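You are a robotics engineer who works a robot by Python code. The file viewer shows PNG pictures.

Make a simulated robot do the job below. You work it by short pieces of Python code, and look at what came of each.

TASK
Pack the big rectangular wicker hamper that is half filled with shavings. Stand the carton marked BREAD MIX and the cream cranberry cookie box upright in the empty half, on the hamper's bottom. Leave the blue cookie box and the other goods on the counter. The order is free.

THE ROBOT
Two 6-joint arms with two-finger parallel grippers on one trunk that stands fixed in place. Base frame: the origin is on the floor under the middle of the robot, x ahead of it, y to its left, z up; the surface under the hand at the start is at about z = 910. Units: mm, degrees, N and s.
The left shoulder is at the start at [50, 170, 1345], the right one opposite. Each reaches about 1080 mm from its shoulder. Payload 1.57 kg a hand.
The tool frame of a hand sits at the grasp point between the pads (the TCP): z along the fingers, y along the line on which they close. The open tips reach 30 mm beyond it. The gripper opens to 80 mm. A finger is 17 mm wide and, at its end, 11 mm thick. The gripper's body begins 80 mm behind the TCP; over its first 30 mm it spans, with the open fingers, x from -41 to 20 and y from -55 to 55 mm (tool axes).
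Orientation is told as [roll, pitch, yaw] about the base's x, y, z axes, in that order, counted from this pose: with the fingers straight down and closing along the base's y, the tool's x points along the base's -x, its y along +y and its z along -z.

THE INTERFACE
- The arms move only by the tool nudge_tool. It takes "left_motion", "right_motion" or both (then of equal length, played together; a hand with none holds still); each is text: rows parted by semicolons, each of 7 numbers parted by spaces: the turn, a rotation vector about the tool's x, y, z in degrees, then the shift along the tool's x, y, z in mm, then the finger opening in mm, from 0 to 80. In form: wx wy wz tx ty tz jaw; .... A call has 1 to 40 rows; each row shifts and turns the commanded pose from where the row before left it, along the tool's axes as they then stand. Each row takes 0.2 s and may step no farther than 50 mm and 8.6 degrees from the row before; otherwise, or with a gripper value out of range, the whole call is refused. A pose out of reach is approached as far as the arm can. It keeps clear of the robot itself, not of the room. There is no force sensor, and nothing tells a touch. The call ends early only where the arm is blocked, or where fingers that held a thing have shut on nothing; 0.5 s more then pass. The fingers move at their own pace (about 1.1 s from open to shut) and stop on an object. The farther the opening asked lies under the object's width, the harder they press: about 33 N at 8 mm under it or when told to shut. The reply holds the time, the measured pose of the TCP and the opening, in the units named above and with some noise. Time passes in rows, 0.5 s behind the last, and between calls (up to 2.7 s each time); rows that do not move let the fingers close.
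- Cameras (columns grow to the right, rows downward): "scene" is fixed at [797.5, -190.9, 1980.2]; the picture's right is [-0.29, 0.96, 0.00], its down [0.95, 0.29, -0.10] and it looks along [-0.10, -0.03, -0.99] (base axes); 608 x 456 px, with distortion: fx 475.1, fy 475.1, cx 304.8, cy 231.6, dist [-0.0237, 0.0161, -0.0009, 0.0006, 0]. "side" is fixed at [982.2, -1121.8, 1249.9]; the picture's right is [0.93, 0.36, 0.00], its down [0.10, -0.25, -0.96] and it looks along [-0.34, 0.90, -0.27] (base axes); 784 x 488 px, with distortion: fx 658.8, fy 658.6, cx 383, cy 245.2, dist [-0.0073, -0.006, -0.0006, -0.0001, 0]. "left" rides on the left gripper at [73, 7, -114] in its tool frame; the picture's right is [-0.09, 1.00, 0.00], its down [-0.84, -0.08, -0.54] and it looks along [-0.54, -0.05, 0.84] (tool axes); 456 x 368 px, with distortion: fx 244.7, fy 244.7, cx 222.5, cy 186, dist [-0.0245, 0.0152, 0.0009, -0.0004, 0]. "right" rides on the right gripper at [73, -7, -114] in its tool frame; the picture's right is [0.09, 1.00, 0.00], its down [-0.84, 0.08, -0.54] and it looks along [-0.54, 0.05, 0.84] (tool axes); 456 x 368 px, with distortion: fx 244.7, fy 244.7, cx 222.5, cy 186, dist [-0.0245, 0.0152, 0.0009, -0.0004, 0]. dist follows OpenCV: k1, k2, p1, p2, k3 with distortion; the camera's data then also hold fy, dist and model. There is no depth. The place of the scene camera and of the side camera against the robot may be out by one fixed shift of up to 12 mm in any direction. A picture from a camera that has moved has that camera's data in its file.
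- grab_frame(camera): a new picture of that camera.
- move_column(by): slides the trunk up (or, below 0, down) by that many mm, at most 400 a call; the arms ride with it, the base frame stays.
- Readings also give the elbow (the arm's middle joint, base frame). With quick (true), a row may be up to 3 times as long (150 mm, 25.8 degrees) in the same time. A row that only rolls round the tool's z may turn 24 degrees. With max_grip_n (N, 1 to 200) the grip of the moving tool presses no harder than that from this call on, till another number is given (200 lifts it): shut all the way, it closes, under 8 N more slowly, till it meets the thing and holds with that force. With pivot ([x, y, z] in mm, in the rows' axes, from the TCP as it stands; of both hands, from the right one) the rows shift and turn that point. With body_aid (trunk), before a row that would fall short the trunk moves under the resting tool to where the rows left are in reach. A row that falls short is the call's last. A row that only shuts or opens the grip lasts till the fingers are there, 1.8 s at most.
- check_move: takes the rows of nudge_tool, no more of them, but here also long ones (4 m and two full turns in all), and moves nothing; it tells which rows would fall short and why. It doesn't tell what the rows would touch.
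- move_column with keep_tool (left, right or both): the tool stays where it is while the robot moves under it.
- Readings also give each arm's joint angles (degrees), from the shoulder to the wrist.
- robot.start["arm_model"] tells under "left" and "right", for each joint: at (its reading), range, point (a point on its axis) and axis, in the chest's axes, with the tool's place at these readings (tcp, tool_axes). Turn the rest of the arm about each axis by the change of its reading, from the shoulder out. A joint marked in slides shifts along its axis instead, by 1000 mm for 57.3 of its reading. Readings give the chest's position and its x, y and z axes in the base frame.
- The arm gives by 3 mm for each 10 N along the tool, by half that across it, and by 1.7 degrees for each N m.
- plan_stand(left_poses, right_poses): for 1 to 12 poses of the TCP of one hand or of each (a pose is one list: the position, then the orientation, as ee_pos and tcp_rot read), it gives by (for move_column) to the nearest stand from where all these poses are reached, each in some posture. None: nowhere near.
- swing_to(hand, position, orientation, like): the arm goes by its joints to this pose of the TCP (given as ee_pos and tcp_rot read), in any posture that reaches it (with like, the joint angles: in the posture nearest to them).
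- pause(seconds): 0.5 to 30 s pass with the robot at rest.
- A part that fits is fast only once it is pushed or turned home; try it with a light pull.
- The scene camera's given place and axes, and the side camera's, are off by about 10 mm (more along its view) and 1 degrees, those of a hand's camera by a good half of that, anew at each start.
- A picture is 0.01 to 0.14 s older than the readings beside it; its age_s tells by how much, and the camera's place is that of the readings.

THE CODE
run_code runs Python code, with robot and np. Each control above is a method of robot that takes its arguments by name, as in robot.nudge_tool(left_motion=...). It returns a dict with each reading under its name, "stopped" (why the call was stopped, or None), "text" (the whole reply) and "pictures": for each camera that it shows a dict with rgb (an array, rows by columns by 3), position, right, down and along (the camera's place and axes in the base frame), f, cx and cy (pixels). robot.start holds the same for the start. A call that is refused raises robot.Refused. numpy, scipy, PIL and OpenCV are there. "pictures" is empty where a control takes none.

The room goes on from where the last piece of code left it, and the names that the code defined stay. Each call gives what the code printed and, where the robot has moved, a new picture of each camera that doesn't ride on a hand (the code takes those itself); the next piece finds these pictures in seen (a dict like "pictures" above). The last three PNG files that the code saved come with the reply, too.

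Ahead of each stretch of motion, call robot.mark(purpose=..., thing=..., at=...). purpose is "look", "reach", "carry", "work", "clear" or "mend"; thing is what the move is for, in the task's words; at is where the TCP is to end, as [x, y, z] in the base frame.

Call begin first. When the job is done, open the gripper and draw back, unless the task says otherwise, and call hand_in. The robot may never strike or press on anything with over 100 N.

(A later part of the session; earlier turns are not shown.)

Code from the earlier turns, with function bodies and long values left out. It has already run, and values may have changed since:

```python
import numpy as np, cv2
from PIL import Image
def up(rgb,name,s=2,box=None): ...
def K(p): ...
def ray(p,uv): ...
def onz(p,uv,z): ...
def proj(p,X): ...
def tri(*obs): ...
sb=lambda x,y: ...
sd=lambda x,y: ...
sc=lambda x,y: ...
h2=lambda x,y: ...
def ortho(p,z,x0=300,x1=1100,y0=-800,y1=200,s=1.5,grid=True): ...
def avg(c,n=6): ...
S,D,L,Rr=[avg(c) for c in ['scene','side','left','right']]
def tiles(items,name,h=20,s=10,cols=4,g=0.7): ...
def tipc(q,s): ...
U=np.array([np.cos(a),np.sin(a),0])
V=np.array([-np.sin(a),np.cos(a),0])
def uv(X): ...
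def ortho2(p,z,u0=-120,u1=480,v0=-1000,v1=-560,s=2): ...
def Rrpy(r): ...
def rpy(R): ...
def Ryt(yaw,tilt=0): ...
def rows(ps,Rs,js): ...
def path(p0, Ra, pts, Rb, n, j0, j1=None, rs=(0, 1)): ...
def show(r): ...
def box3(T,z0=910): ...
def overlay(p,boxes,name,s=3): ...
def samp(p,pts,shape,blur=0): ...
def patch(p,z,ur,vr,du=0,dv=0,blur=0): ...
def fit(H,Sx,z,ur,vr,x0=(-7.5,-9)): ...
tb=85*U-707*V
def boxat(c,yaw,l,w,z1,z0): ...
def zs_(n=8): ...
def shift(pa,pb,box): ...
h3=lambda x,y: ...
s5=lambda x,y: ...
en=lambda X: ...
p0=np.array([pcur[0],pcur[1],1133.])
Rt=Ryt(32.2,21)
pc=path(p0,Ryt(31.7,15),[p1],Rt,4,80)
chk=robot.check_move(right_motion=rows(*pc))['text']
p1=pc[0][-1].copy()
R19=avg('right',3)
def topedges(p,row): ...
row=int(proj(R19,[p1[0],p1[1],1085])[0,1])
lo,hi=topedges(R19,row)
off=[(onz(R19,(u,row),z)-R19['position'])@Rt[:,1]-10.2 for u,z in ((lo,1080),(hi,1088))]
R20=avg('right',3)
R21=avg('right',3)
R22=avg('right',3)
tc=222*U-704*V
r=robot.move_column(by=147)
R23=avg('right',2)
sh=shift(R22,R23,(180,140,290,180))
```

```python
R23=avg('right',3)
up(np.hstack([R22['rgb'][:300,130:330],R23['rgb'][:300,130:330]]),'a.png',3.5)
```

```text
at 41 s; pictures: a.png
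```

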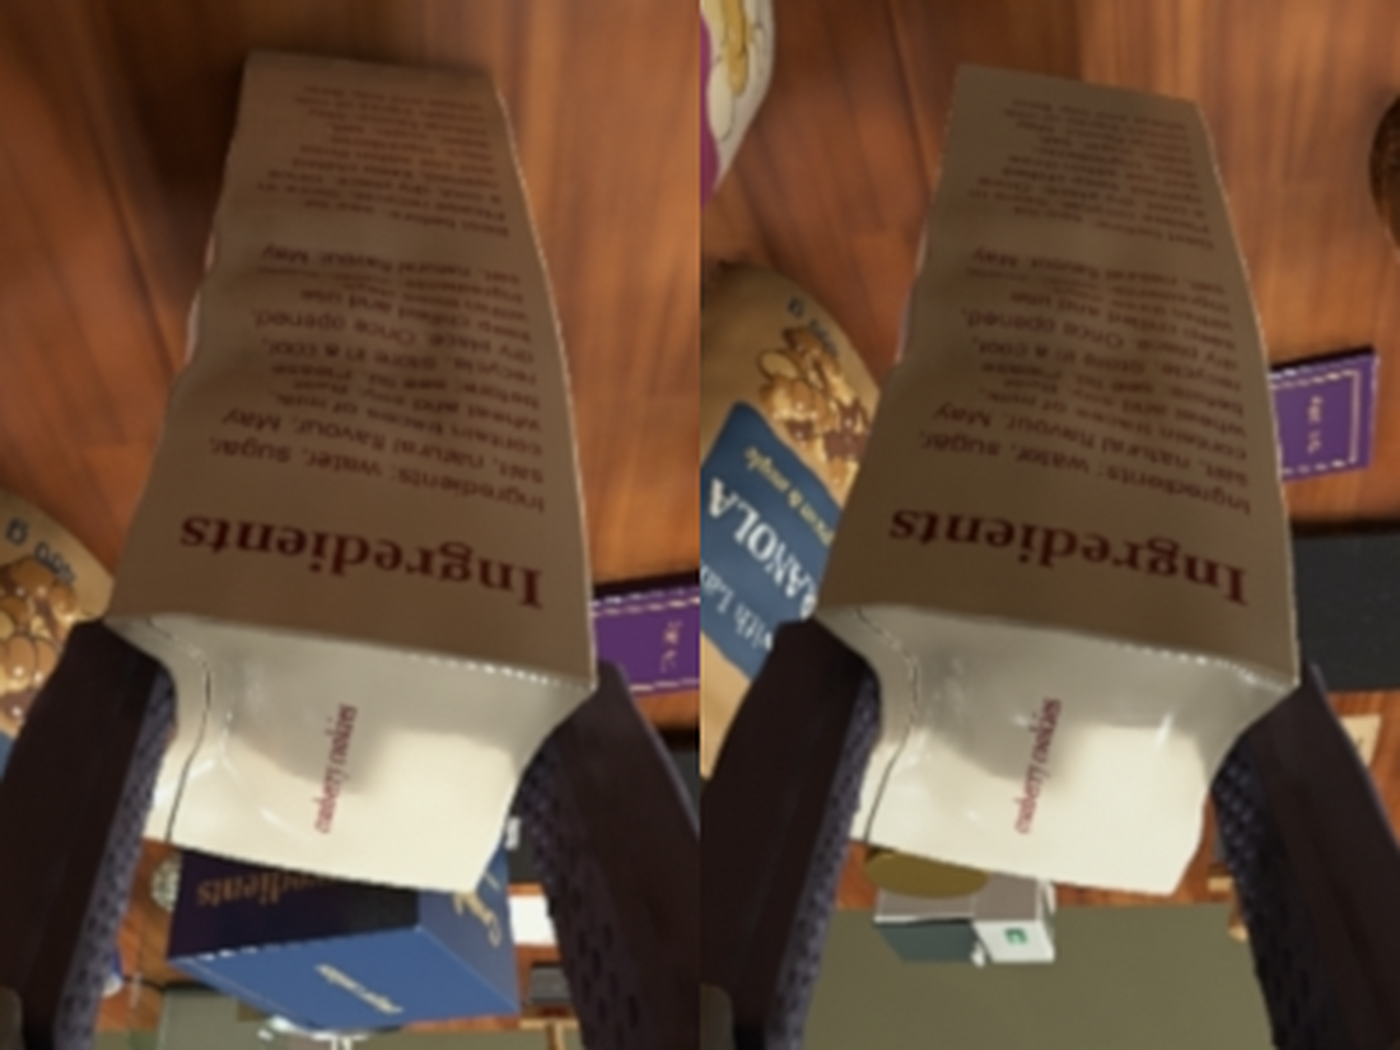

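```python
tc=222*U-706*V
robot.mark(purpose='carry',thing='cream cranberry cookie box',at=[float(tc[0]),float(tc[1]),1076])
p0=np.array([p1[0],p1[1],1067+147.])
pc=path(p0,Rt,[450*U-698*V,tc],Ryt(43.5,19.5),18,0,rs=(0,.6))
r=robot.nudge_tool(right_motion=rows(*pc),max_grip_n=11); show(r)
print(pc[0][-1])
R24=avg('right',3);S6=avg('scene',3)
cc=tc+5*U
overlay(R24,[boxat(cc,43,68,60,1055,918)],'b.png',2.5)
overlay(S6,[boxat(cc,43,68,60,1055,918)],'c.png',6)
Image.open('c.png').crop((900,300,1900,1600)).save('c.png')
```

```text
t 45.0 stopped None
  right_ee_pos [635.9, -377.8, 1211.4]
  right_tcp_rot [0.0, -19.7, 43.3]
  right_finger_gap 46.6
  right_joint angles [25.9, 0.0, 5.4, 5.4, 18.4, -83.0, -70.4]
  left_ee_pos [633.7, -8.1, 1200.1]
  chest position [0.4, -0.5, 1418.8]
  trunk travel left (down, up) [-926.0, 44.0]
[ 637.4 -376.1 1212. ]
at 45 s; pictures: scene, side, b.png, c.png
```

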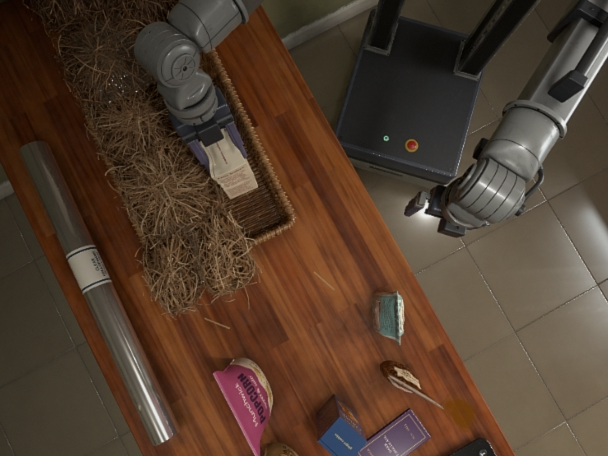

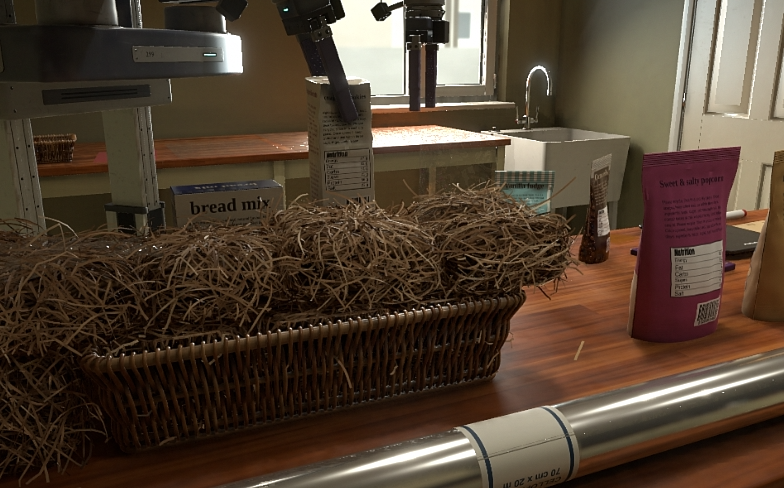

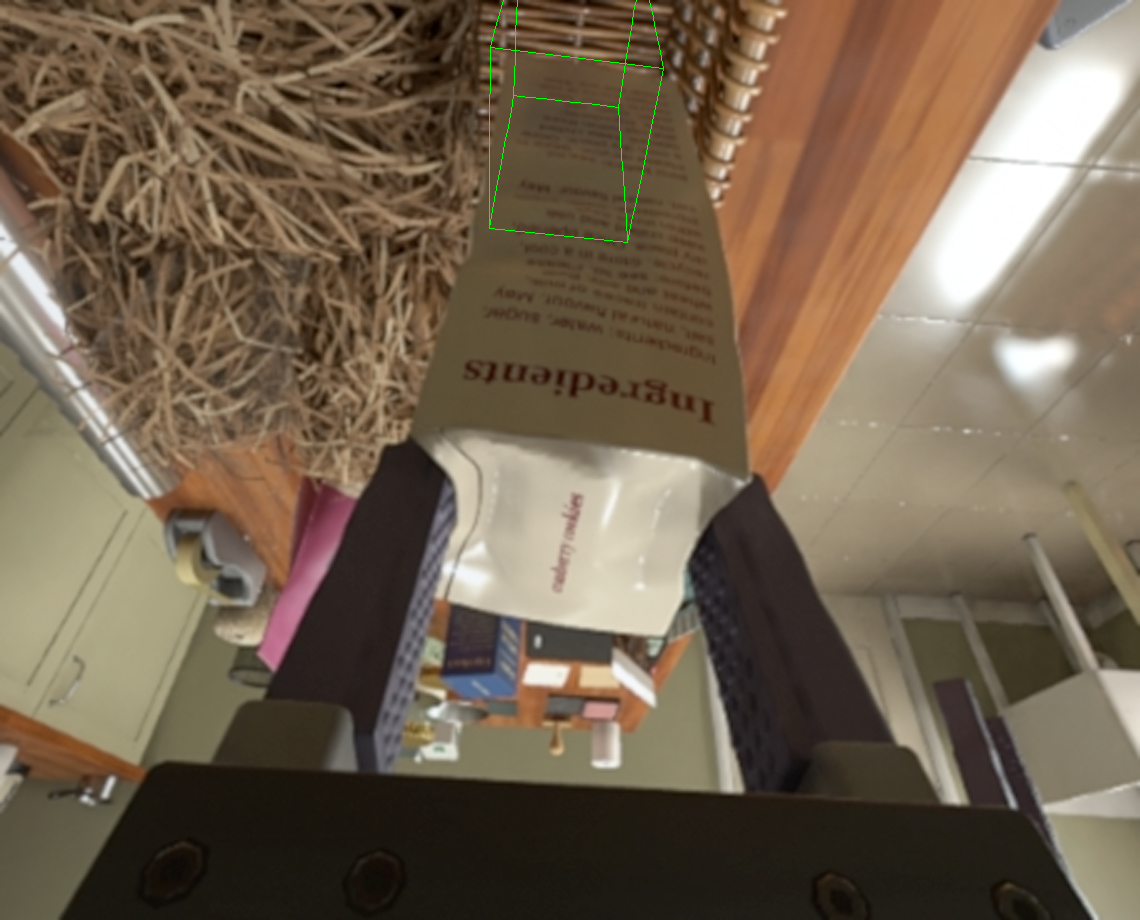

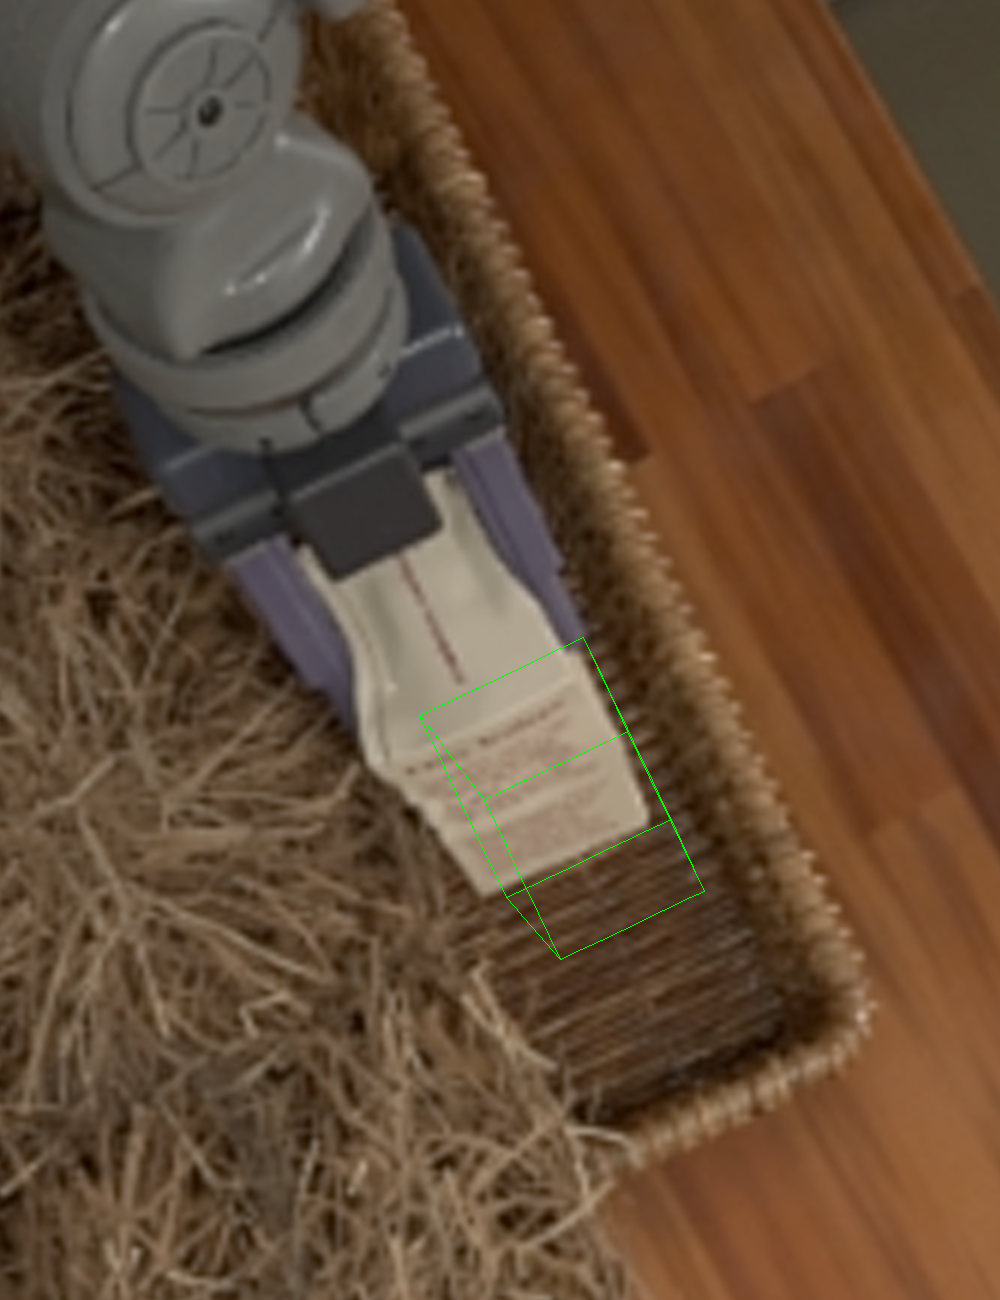

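```python
r=robot.move_column(by=-126); show(r)
R25=avg('right',2)
def tm(pa,pb,bx):
    x0,y0,x1,y1=bx
    f=lambda p:(lambda g:g-cv2.GaussianBlur(g,(0,0),4))(p['rgb'][:,:,1].astype('f4'))
    m=cv2.matchTemplate(f(pb)[y0-20:y1+20,x0-20:x1+20],f(pa)[y0:y1,x0:x1],cv2.TM_CCOEFF_NORMED)
    _,v,_,l=cv2.minMaxLoc(m);return l[0]-20,l[1]-20,round(v,2)
t=tm(R24,R25,(182,140,290,172));print(t)
overlay(R25,[boxat(cc,43,68,60,1097,918)],'a.png',2)
if abs(t[0])<4 and abs(t[1])<4 and abs(r['right_tcp_rot'][0])<.6:
    r=robot.move_column(by=-10.5); show(r)
R26=avg('right',3);print(tm(R25,R26,(182,140,290,172)))
overlay(R26,[boxat(cc,43,68,60,1097,918)],'b.png',2)
up((255*(np.hstack([R22['rgb'][:300,150:310],R25['rgb'][:300,150:310],R26['rgb'][:300,150:310]])/255.)**.7).astype('u1'),'c.png',3.2)
```

```text
t 47.1 stopped None
  right_ee_pos [634.2, -378.7, 1087.0]
  right_tcp_rot [-0.1, -19.5, 43.3]
  right_finger_gap 46.6
  right_joint angles [25.9, 0.0, 5.4, 5.4, 18.3, -83.1, -70.4]
  left_ee_pos [632.4, -7.9, 1074.0]
  chest position [0.1, -1.0, 1294.7]
  trunk travel left (down, up) [-800.0, 170.0]
(0, 0, 0.93)
t 48.1 stopped None
  right_ee_pos [635.1, -377.9, 1075.8]
  right_tcp_rot [-0.1, -19.8, 43.4]
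  right_finger_gap 46.6
  right_joint angles [25.9, 0.0, 5.5, 5.5, 18.5, -83.0, -70.3]
  left_ee_pos [632.7, -7.2, 1062.6]
  chest position [0.5, -0.9, 1283.2]
  trunk travel left (down, up) [-789.0, 181.0]
(0, 1, 0.97)
at 48 s; pictures: scene, side, a.png, b.png, c.png
```

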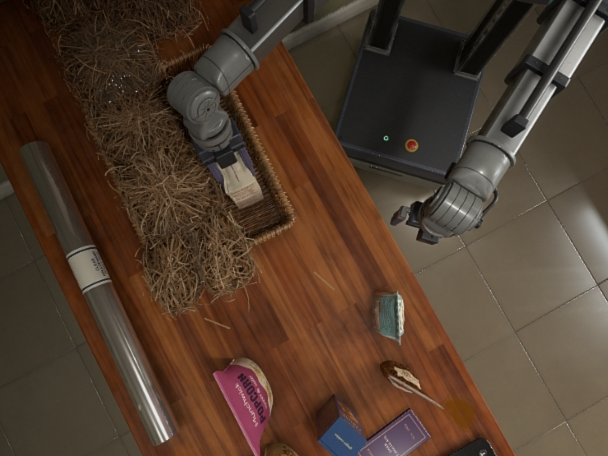

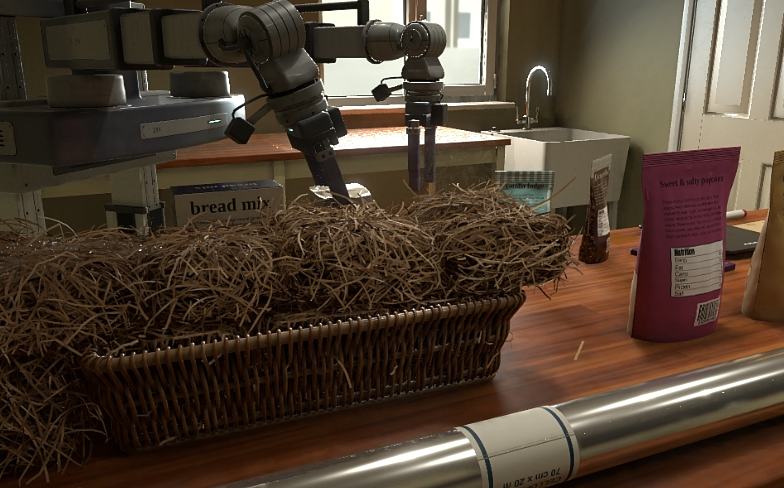

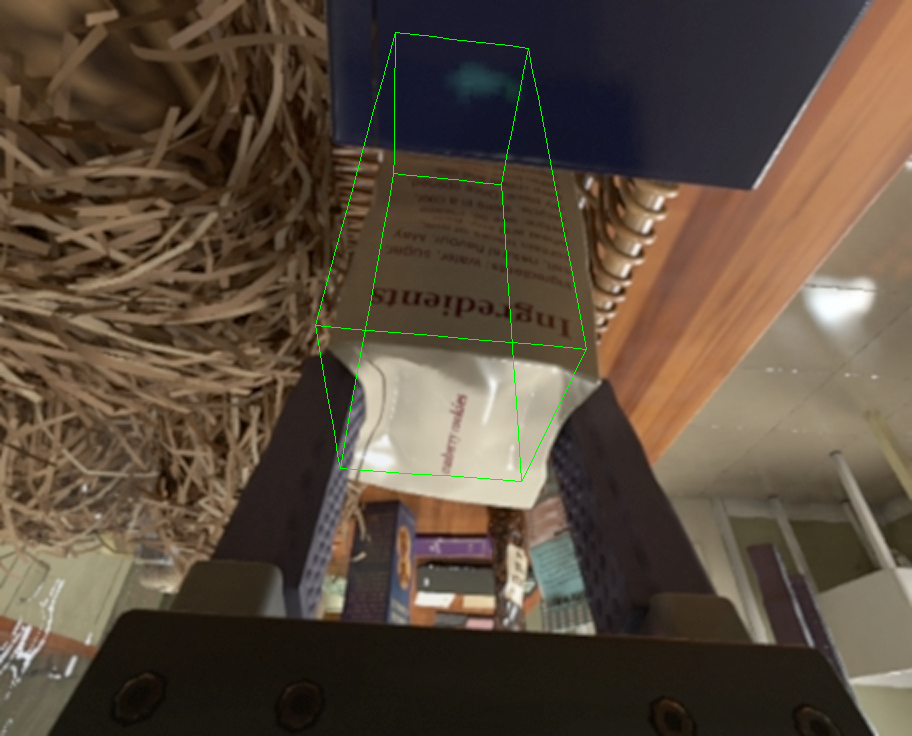

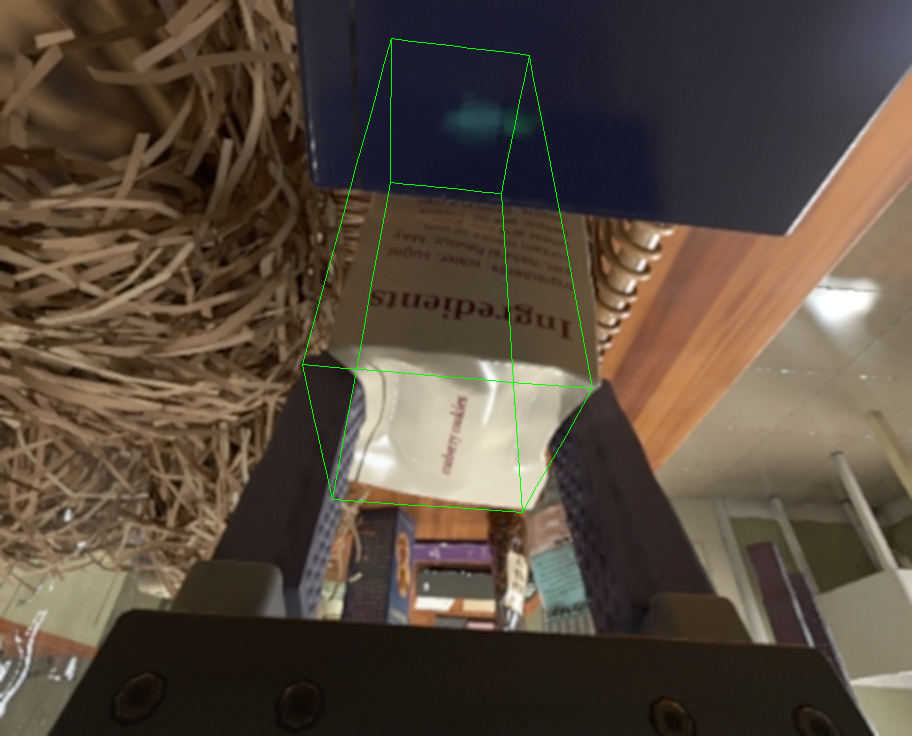

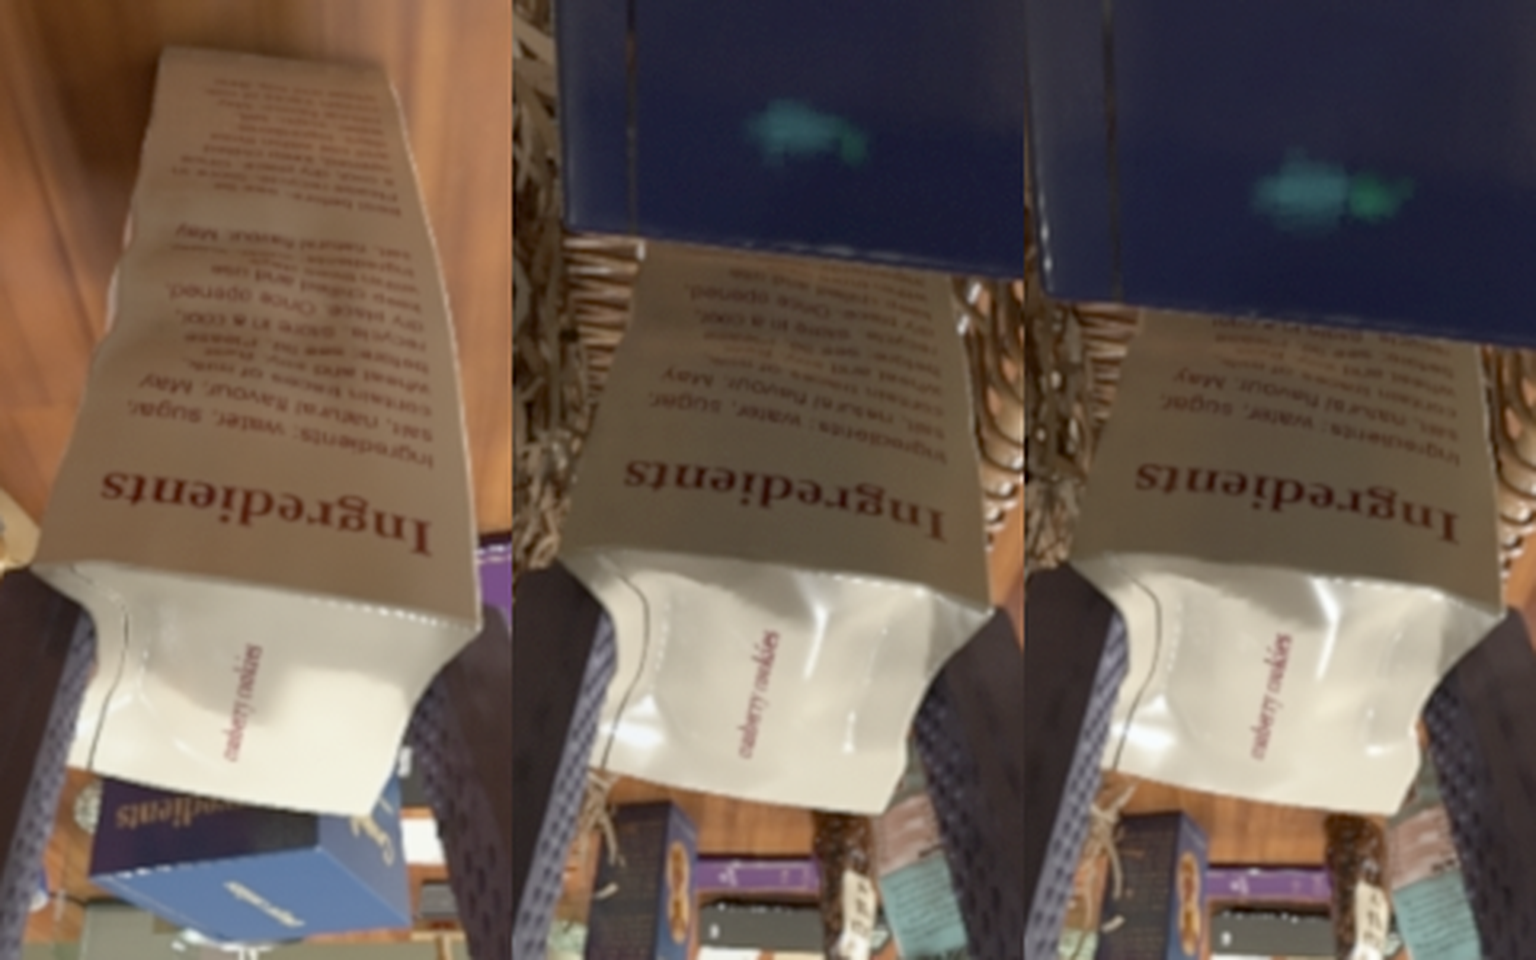

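```python
robot.mark(purpose='clear',thing='cream cranberry cookie box',at=[float(tc[0]),float(tc[1]),1215])
r=robot.nudge_tool(right_motion='0 0 0 0 0 0 76'); show(r)
R27=avg('right',3);S7=avg('scene',3)
overlay(R27,[],'a.png',2.5)
up((255*(S7['rgb']/255.)**.7).astype('u1'),'b.png',9,(185,120,295,230))
```

```text
t 48.8 stopped None
  right_ee_pos [634.8, -378.2, 1075.4]
  right_tcp_rot [0.0, -19.8, 43.4]
  right_finger_gap 75.8
  right_joint angles [25.9, 0.0, 5.4, 5.4, 18.5, -83.1, -70.4]
  left_ee_pos [633.0, -7.6, 1062.3]
  chest position [0.9, -1.1, 1283.0]
  trunk travel left (down, up) [-789.0, 181.0]
at 49 s; pictures: scene, side, a.png, b.png
```

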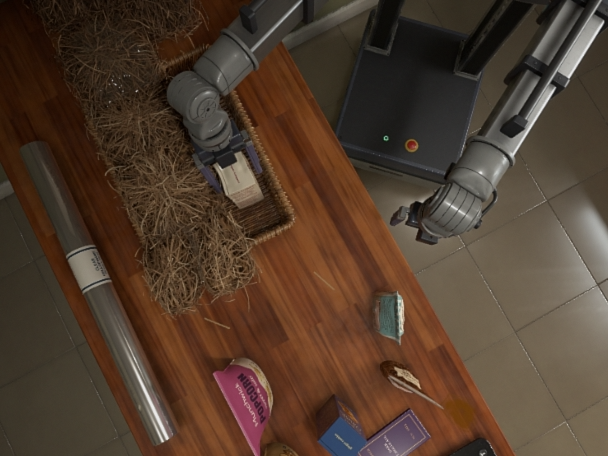

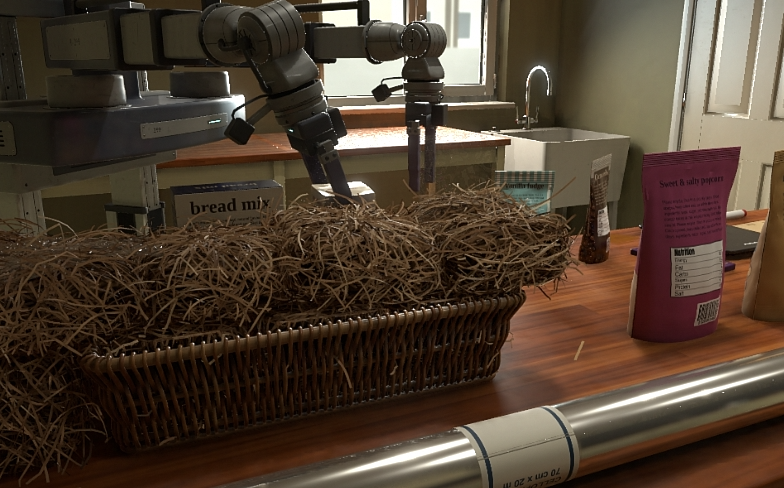

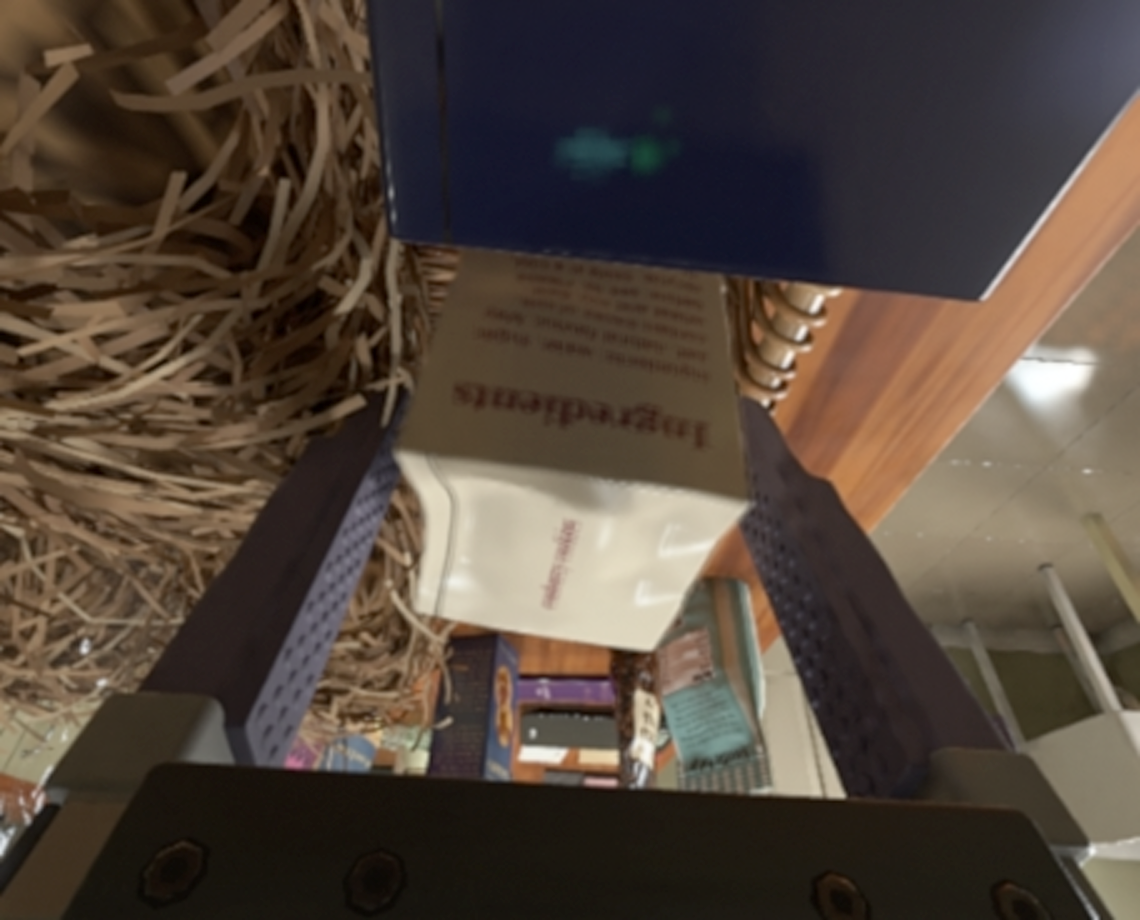

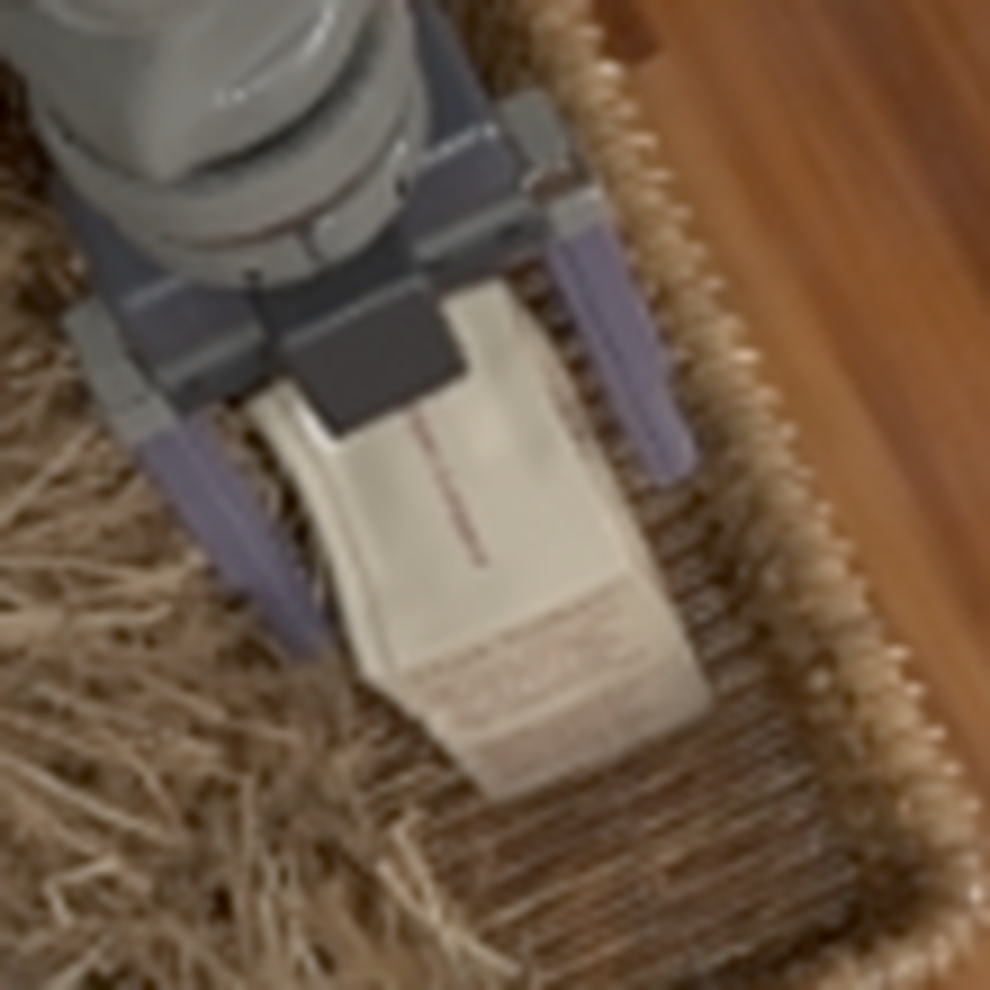

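```python
r=robot.move_column(by=150); show(r)
R28=avg('right',4);S8=avg('scene',6);D8=avg('side',6)
overlay(R28,[boxat(cc,43,68,60,1097,918),boxat(tb,43,122,53,1108,918)],'a.png',2.5)
df=np.clip(np.abs(S8['rgb'].astype(int)-S['rgb'])*3,0,255).astype('u1')
up(np.hstack([S8['rgb'],df]),'b.png',1.4)
A=Image.fromarray((255*(S8['rgb']/255.)**.7).astype('u1')).crop((160,80,300,240)).resize((840,960),Image.LANCZOS)
Bq=Image.fromarray((255*(D8['rgb']/255.)**.7).astype('u1')).crop((160,40,400,280)).resize((960,960),Image.LANCZOS)
Image.fromarray(np.hstack([A,Bq])).save('c.png')
```

```text
t 51.6 stopped None
  right_ee_pos [635.2, -378.1, 1224.9]
  right_tcp_rot [0.0, -19.8, 43.4]
  right_finger_gap 75.8
  right_joint angles [25.9, 0.0, 5.5, 5.5, 18.5, -83.0, -70.3]
  left_ee_pos [634.4, -7.5, 1212.7]
  chest position [0.8, -1.5, 1432.8]
  trunk travel left (down, up) [-939.0, 31.0]
at 52 s; pictures: scene, side, a.png, b.png, c.png
```

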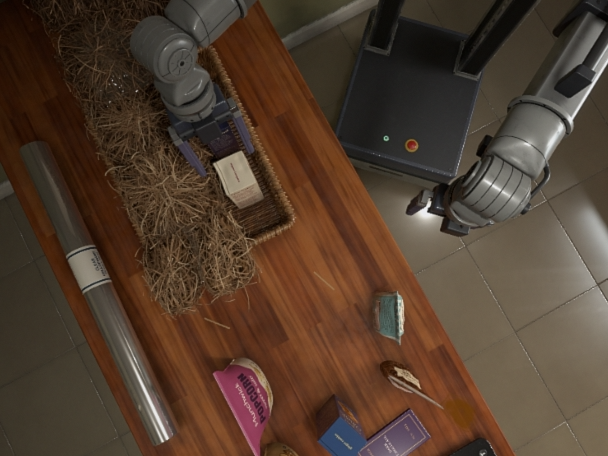

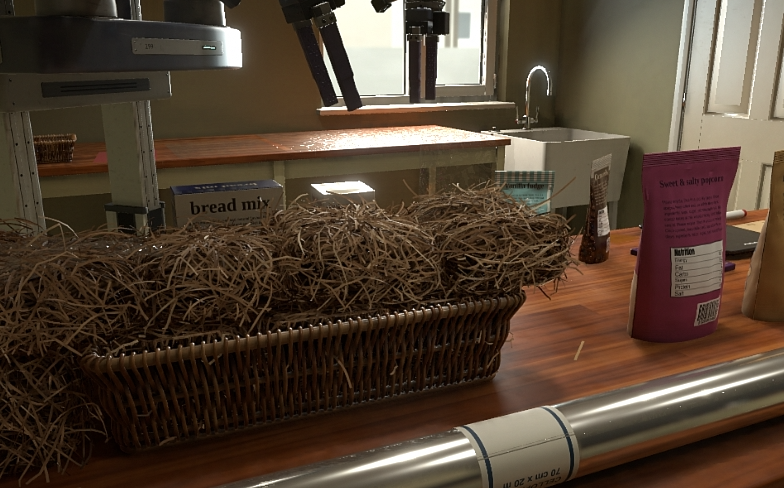

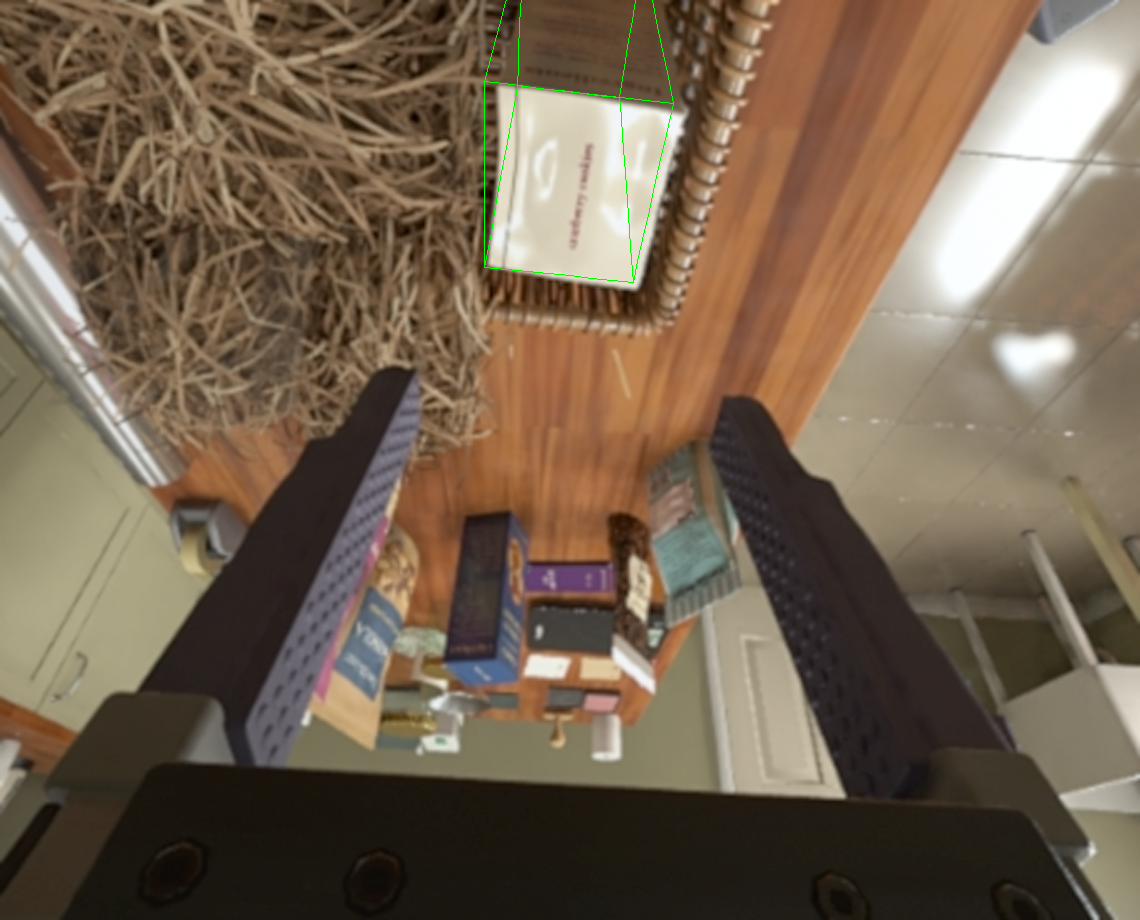

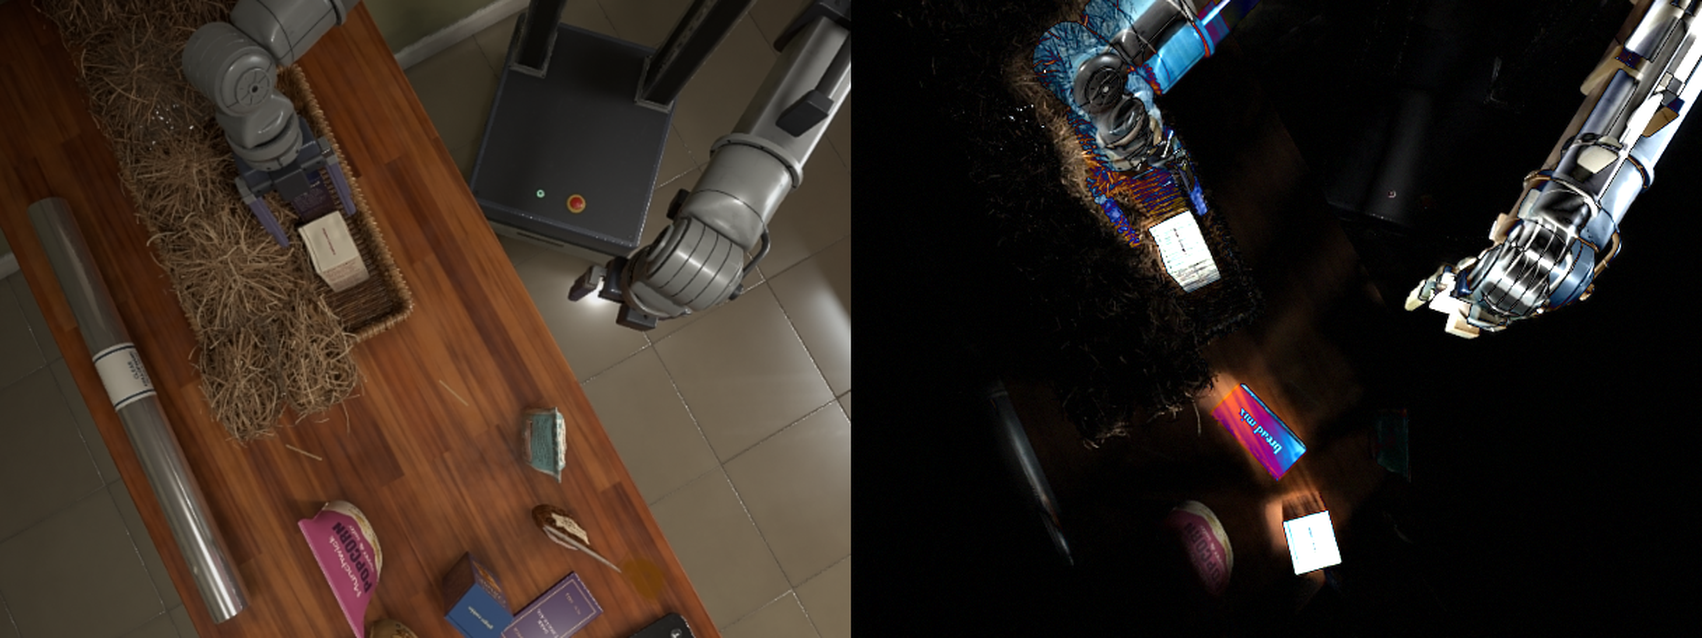

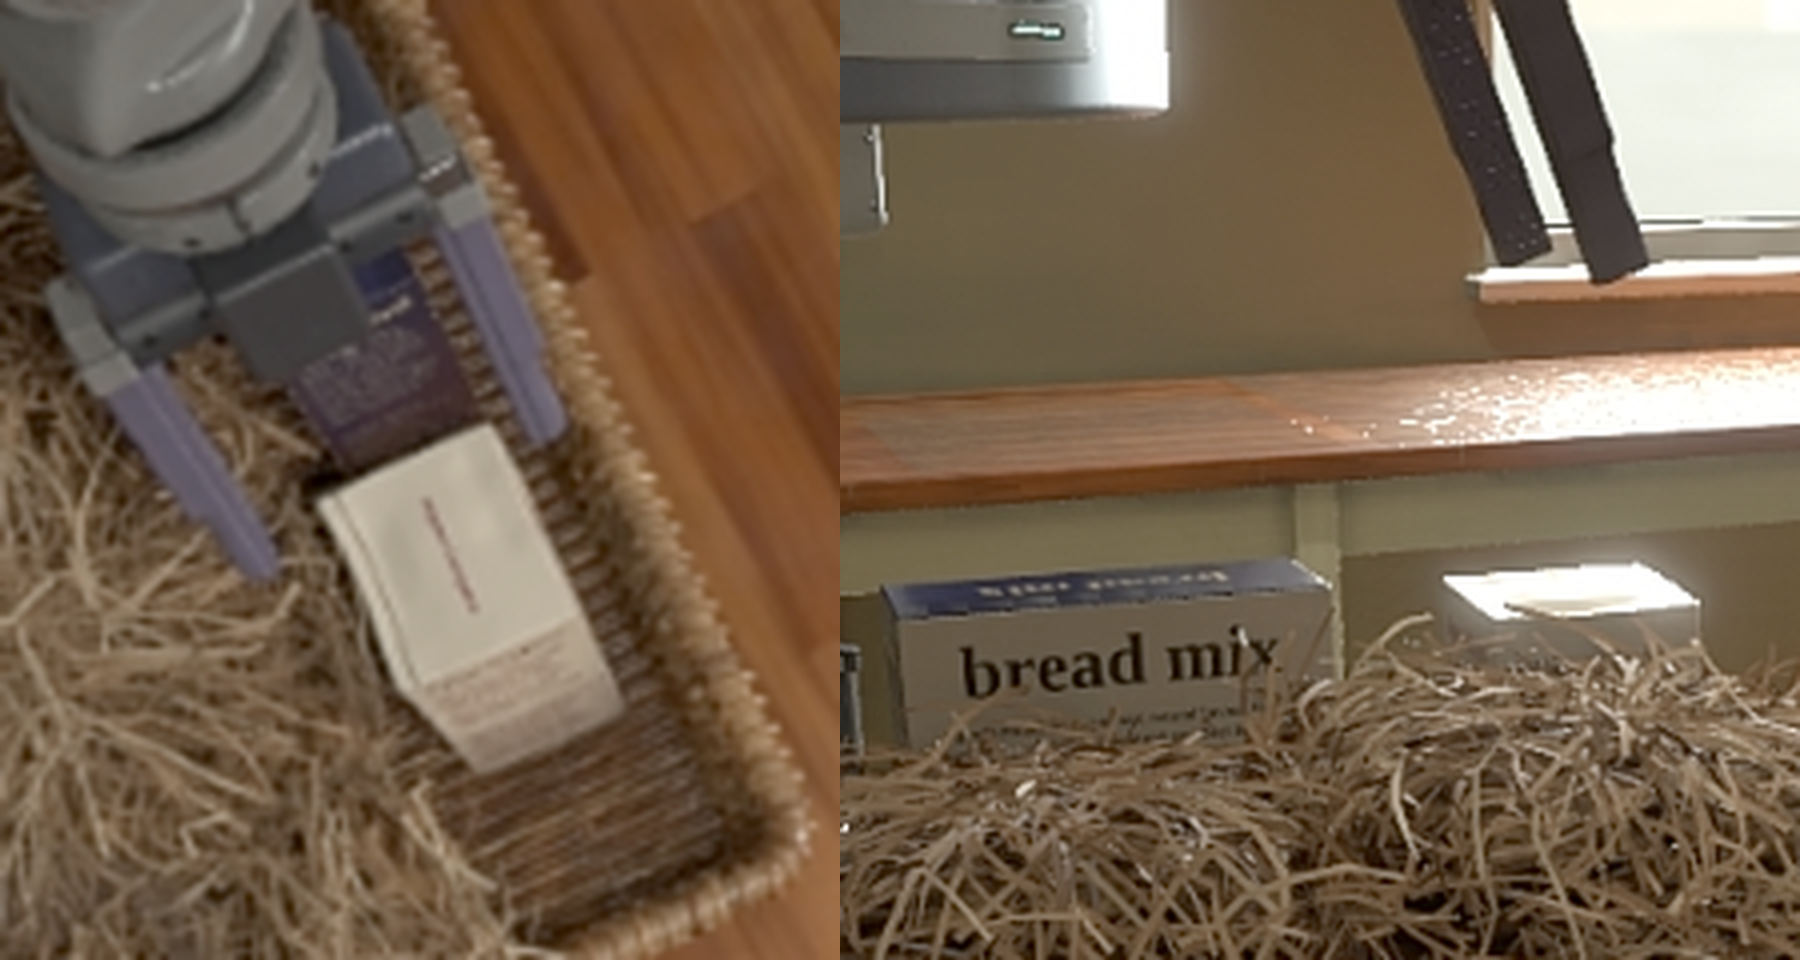

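Request:
hand_in()

```text
Handed in.
```

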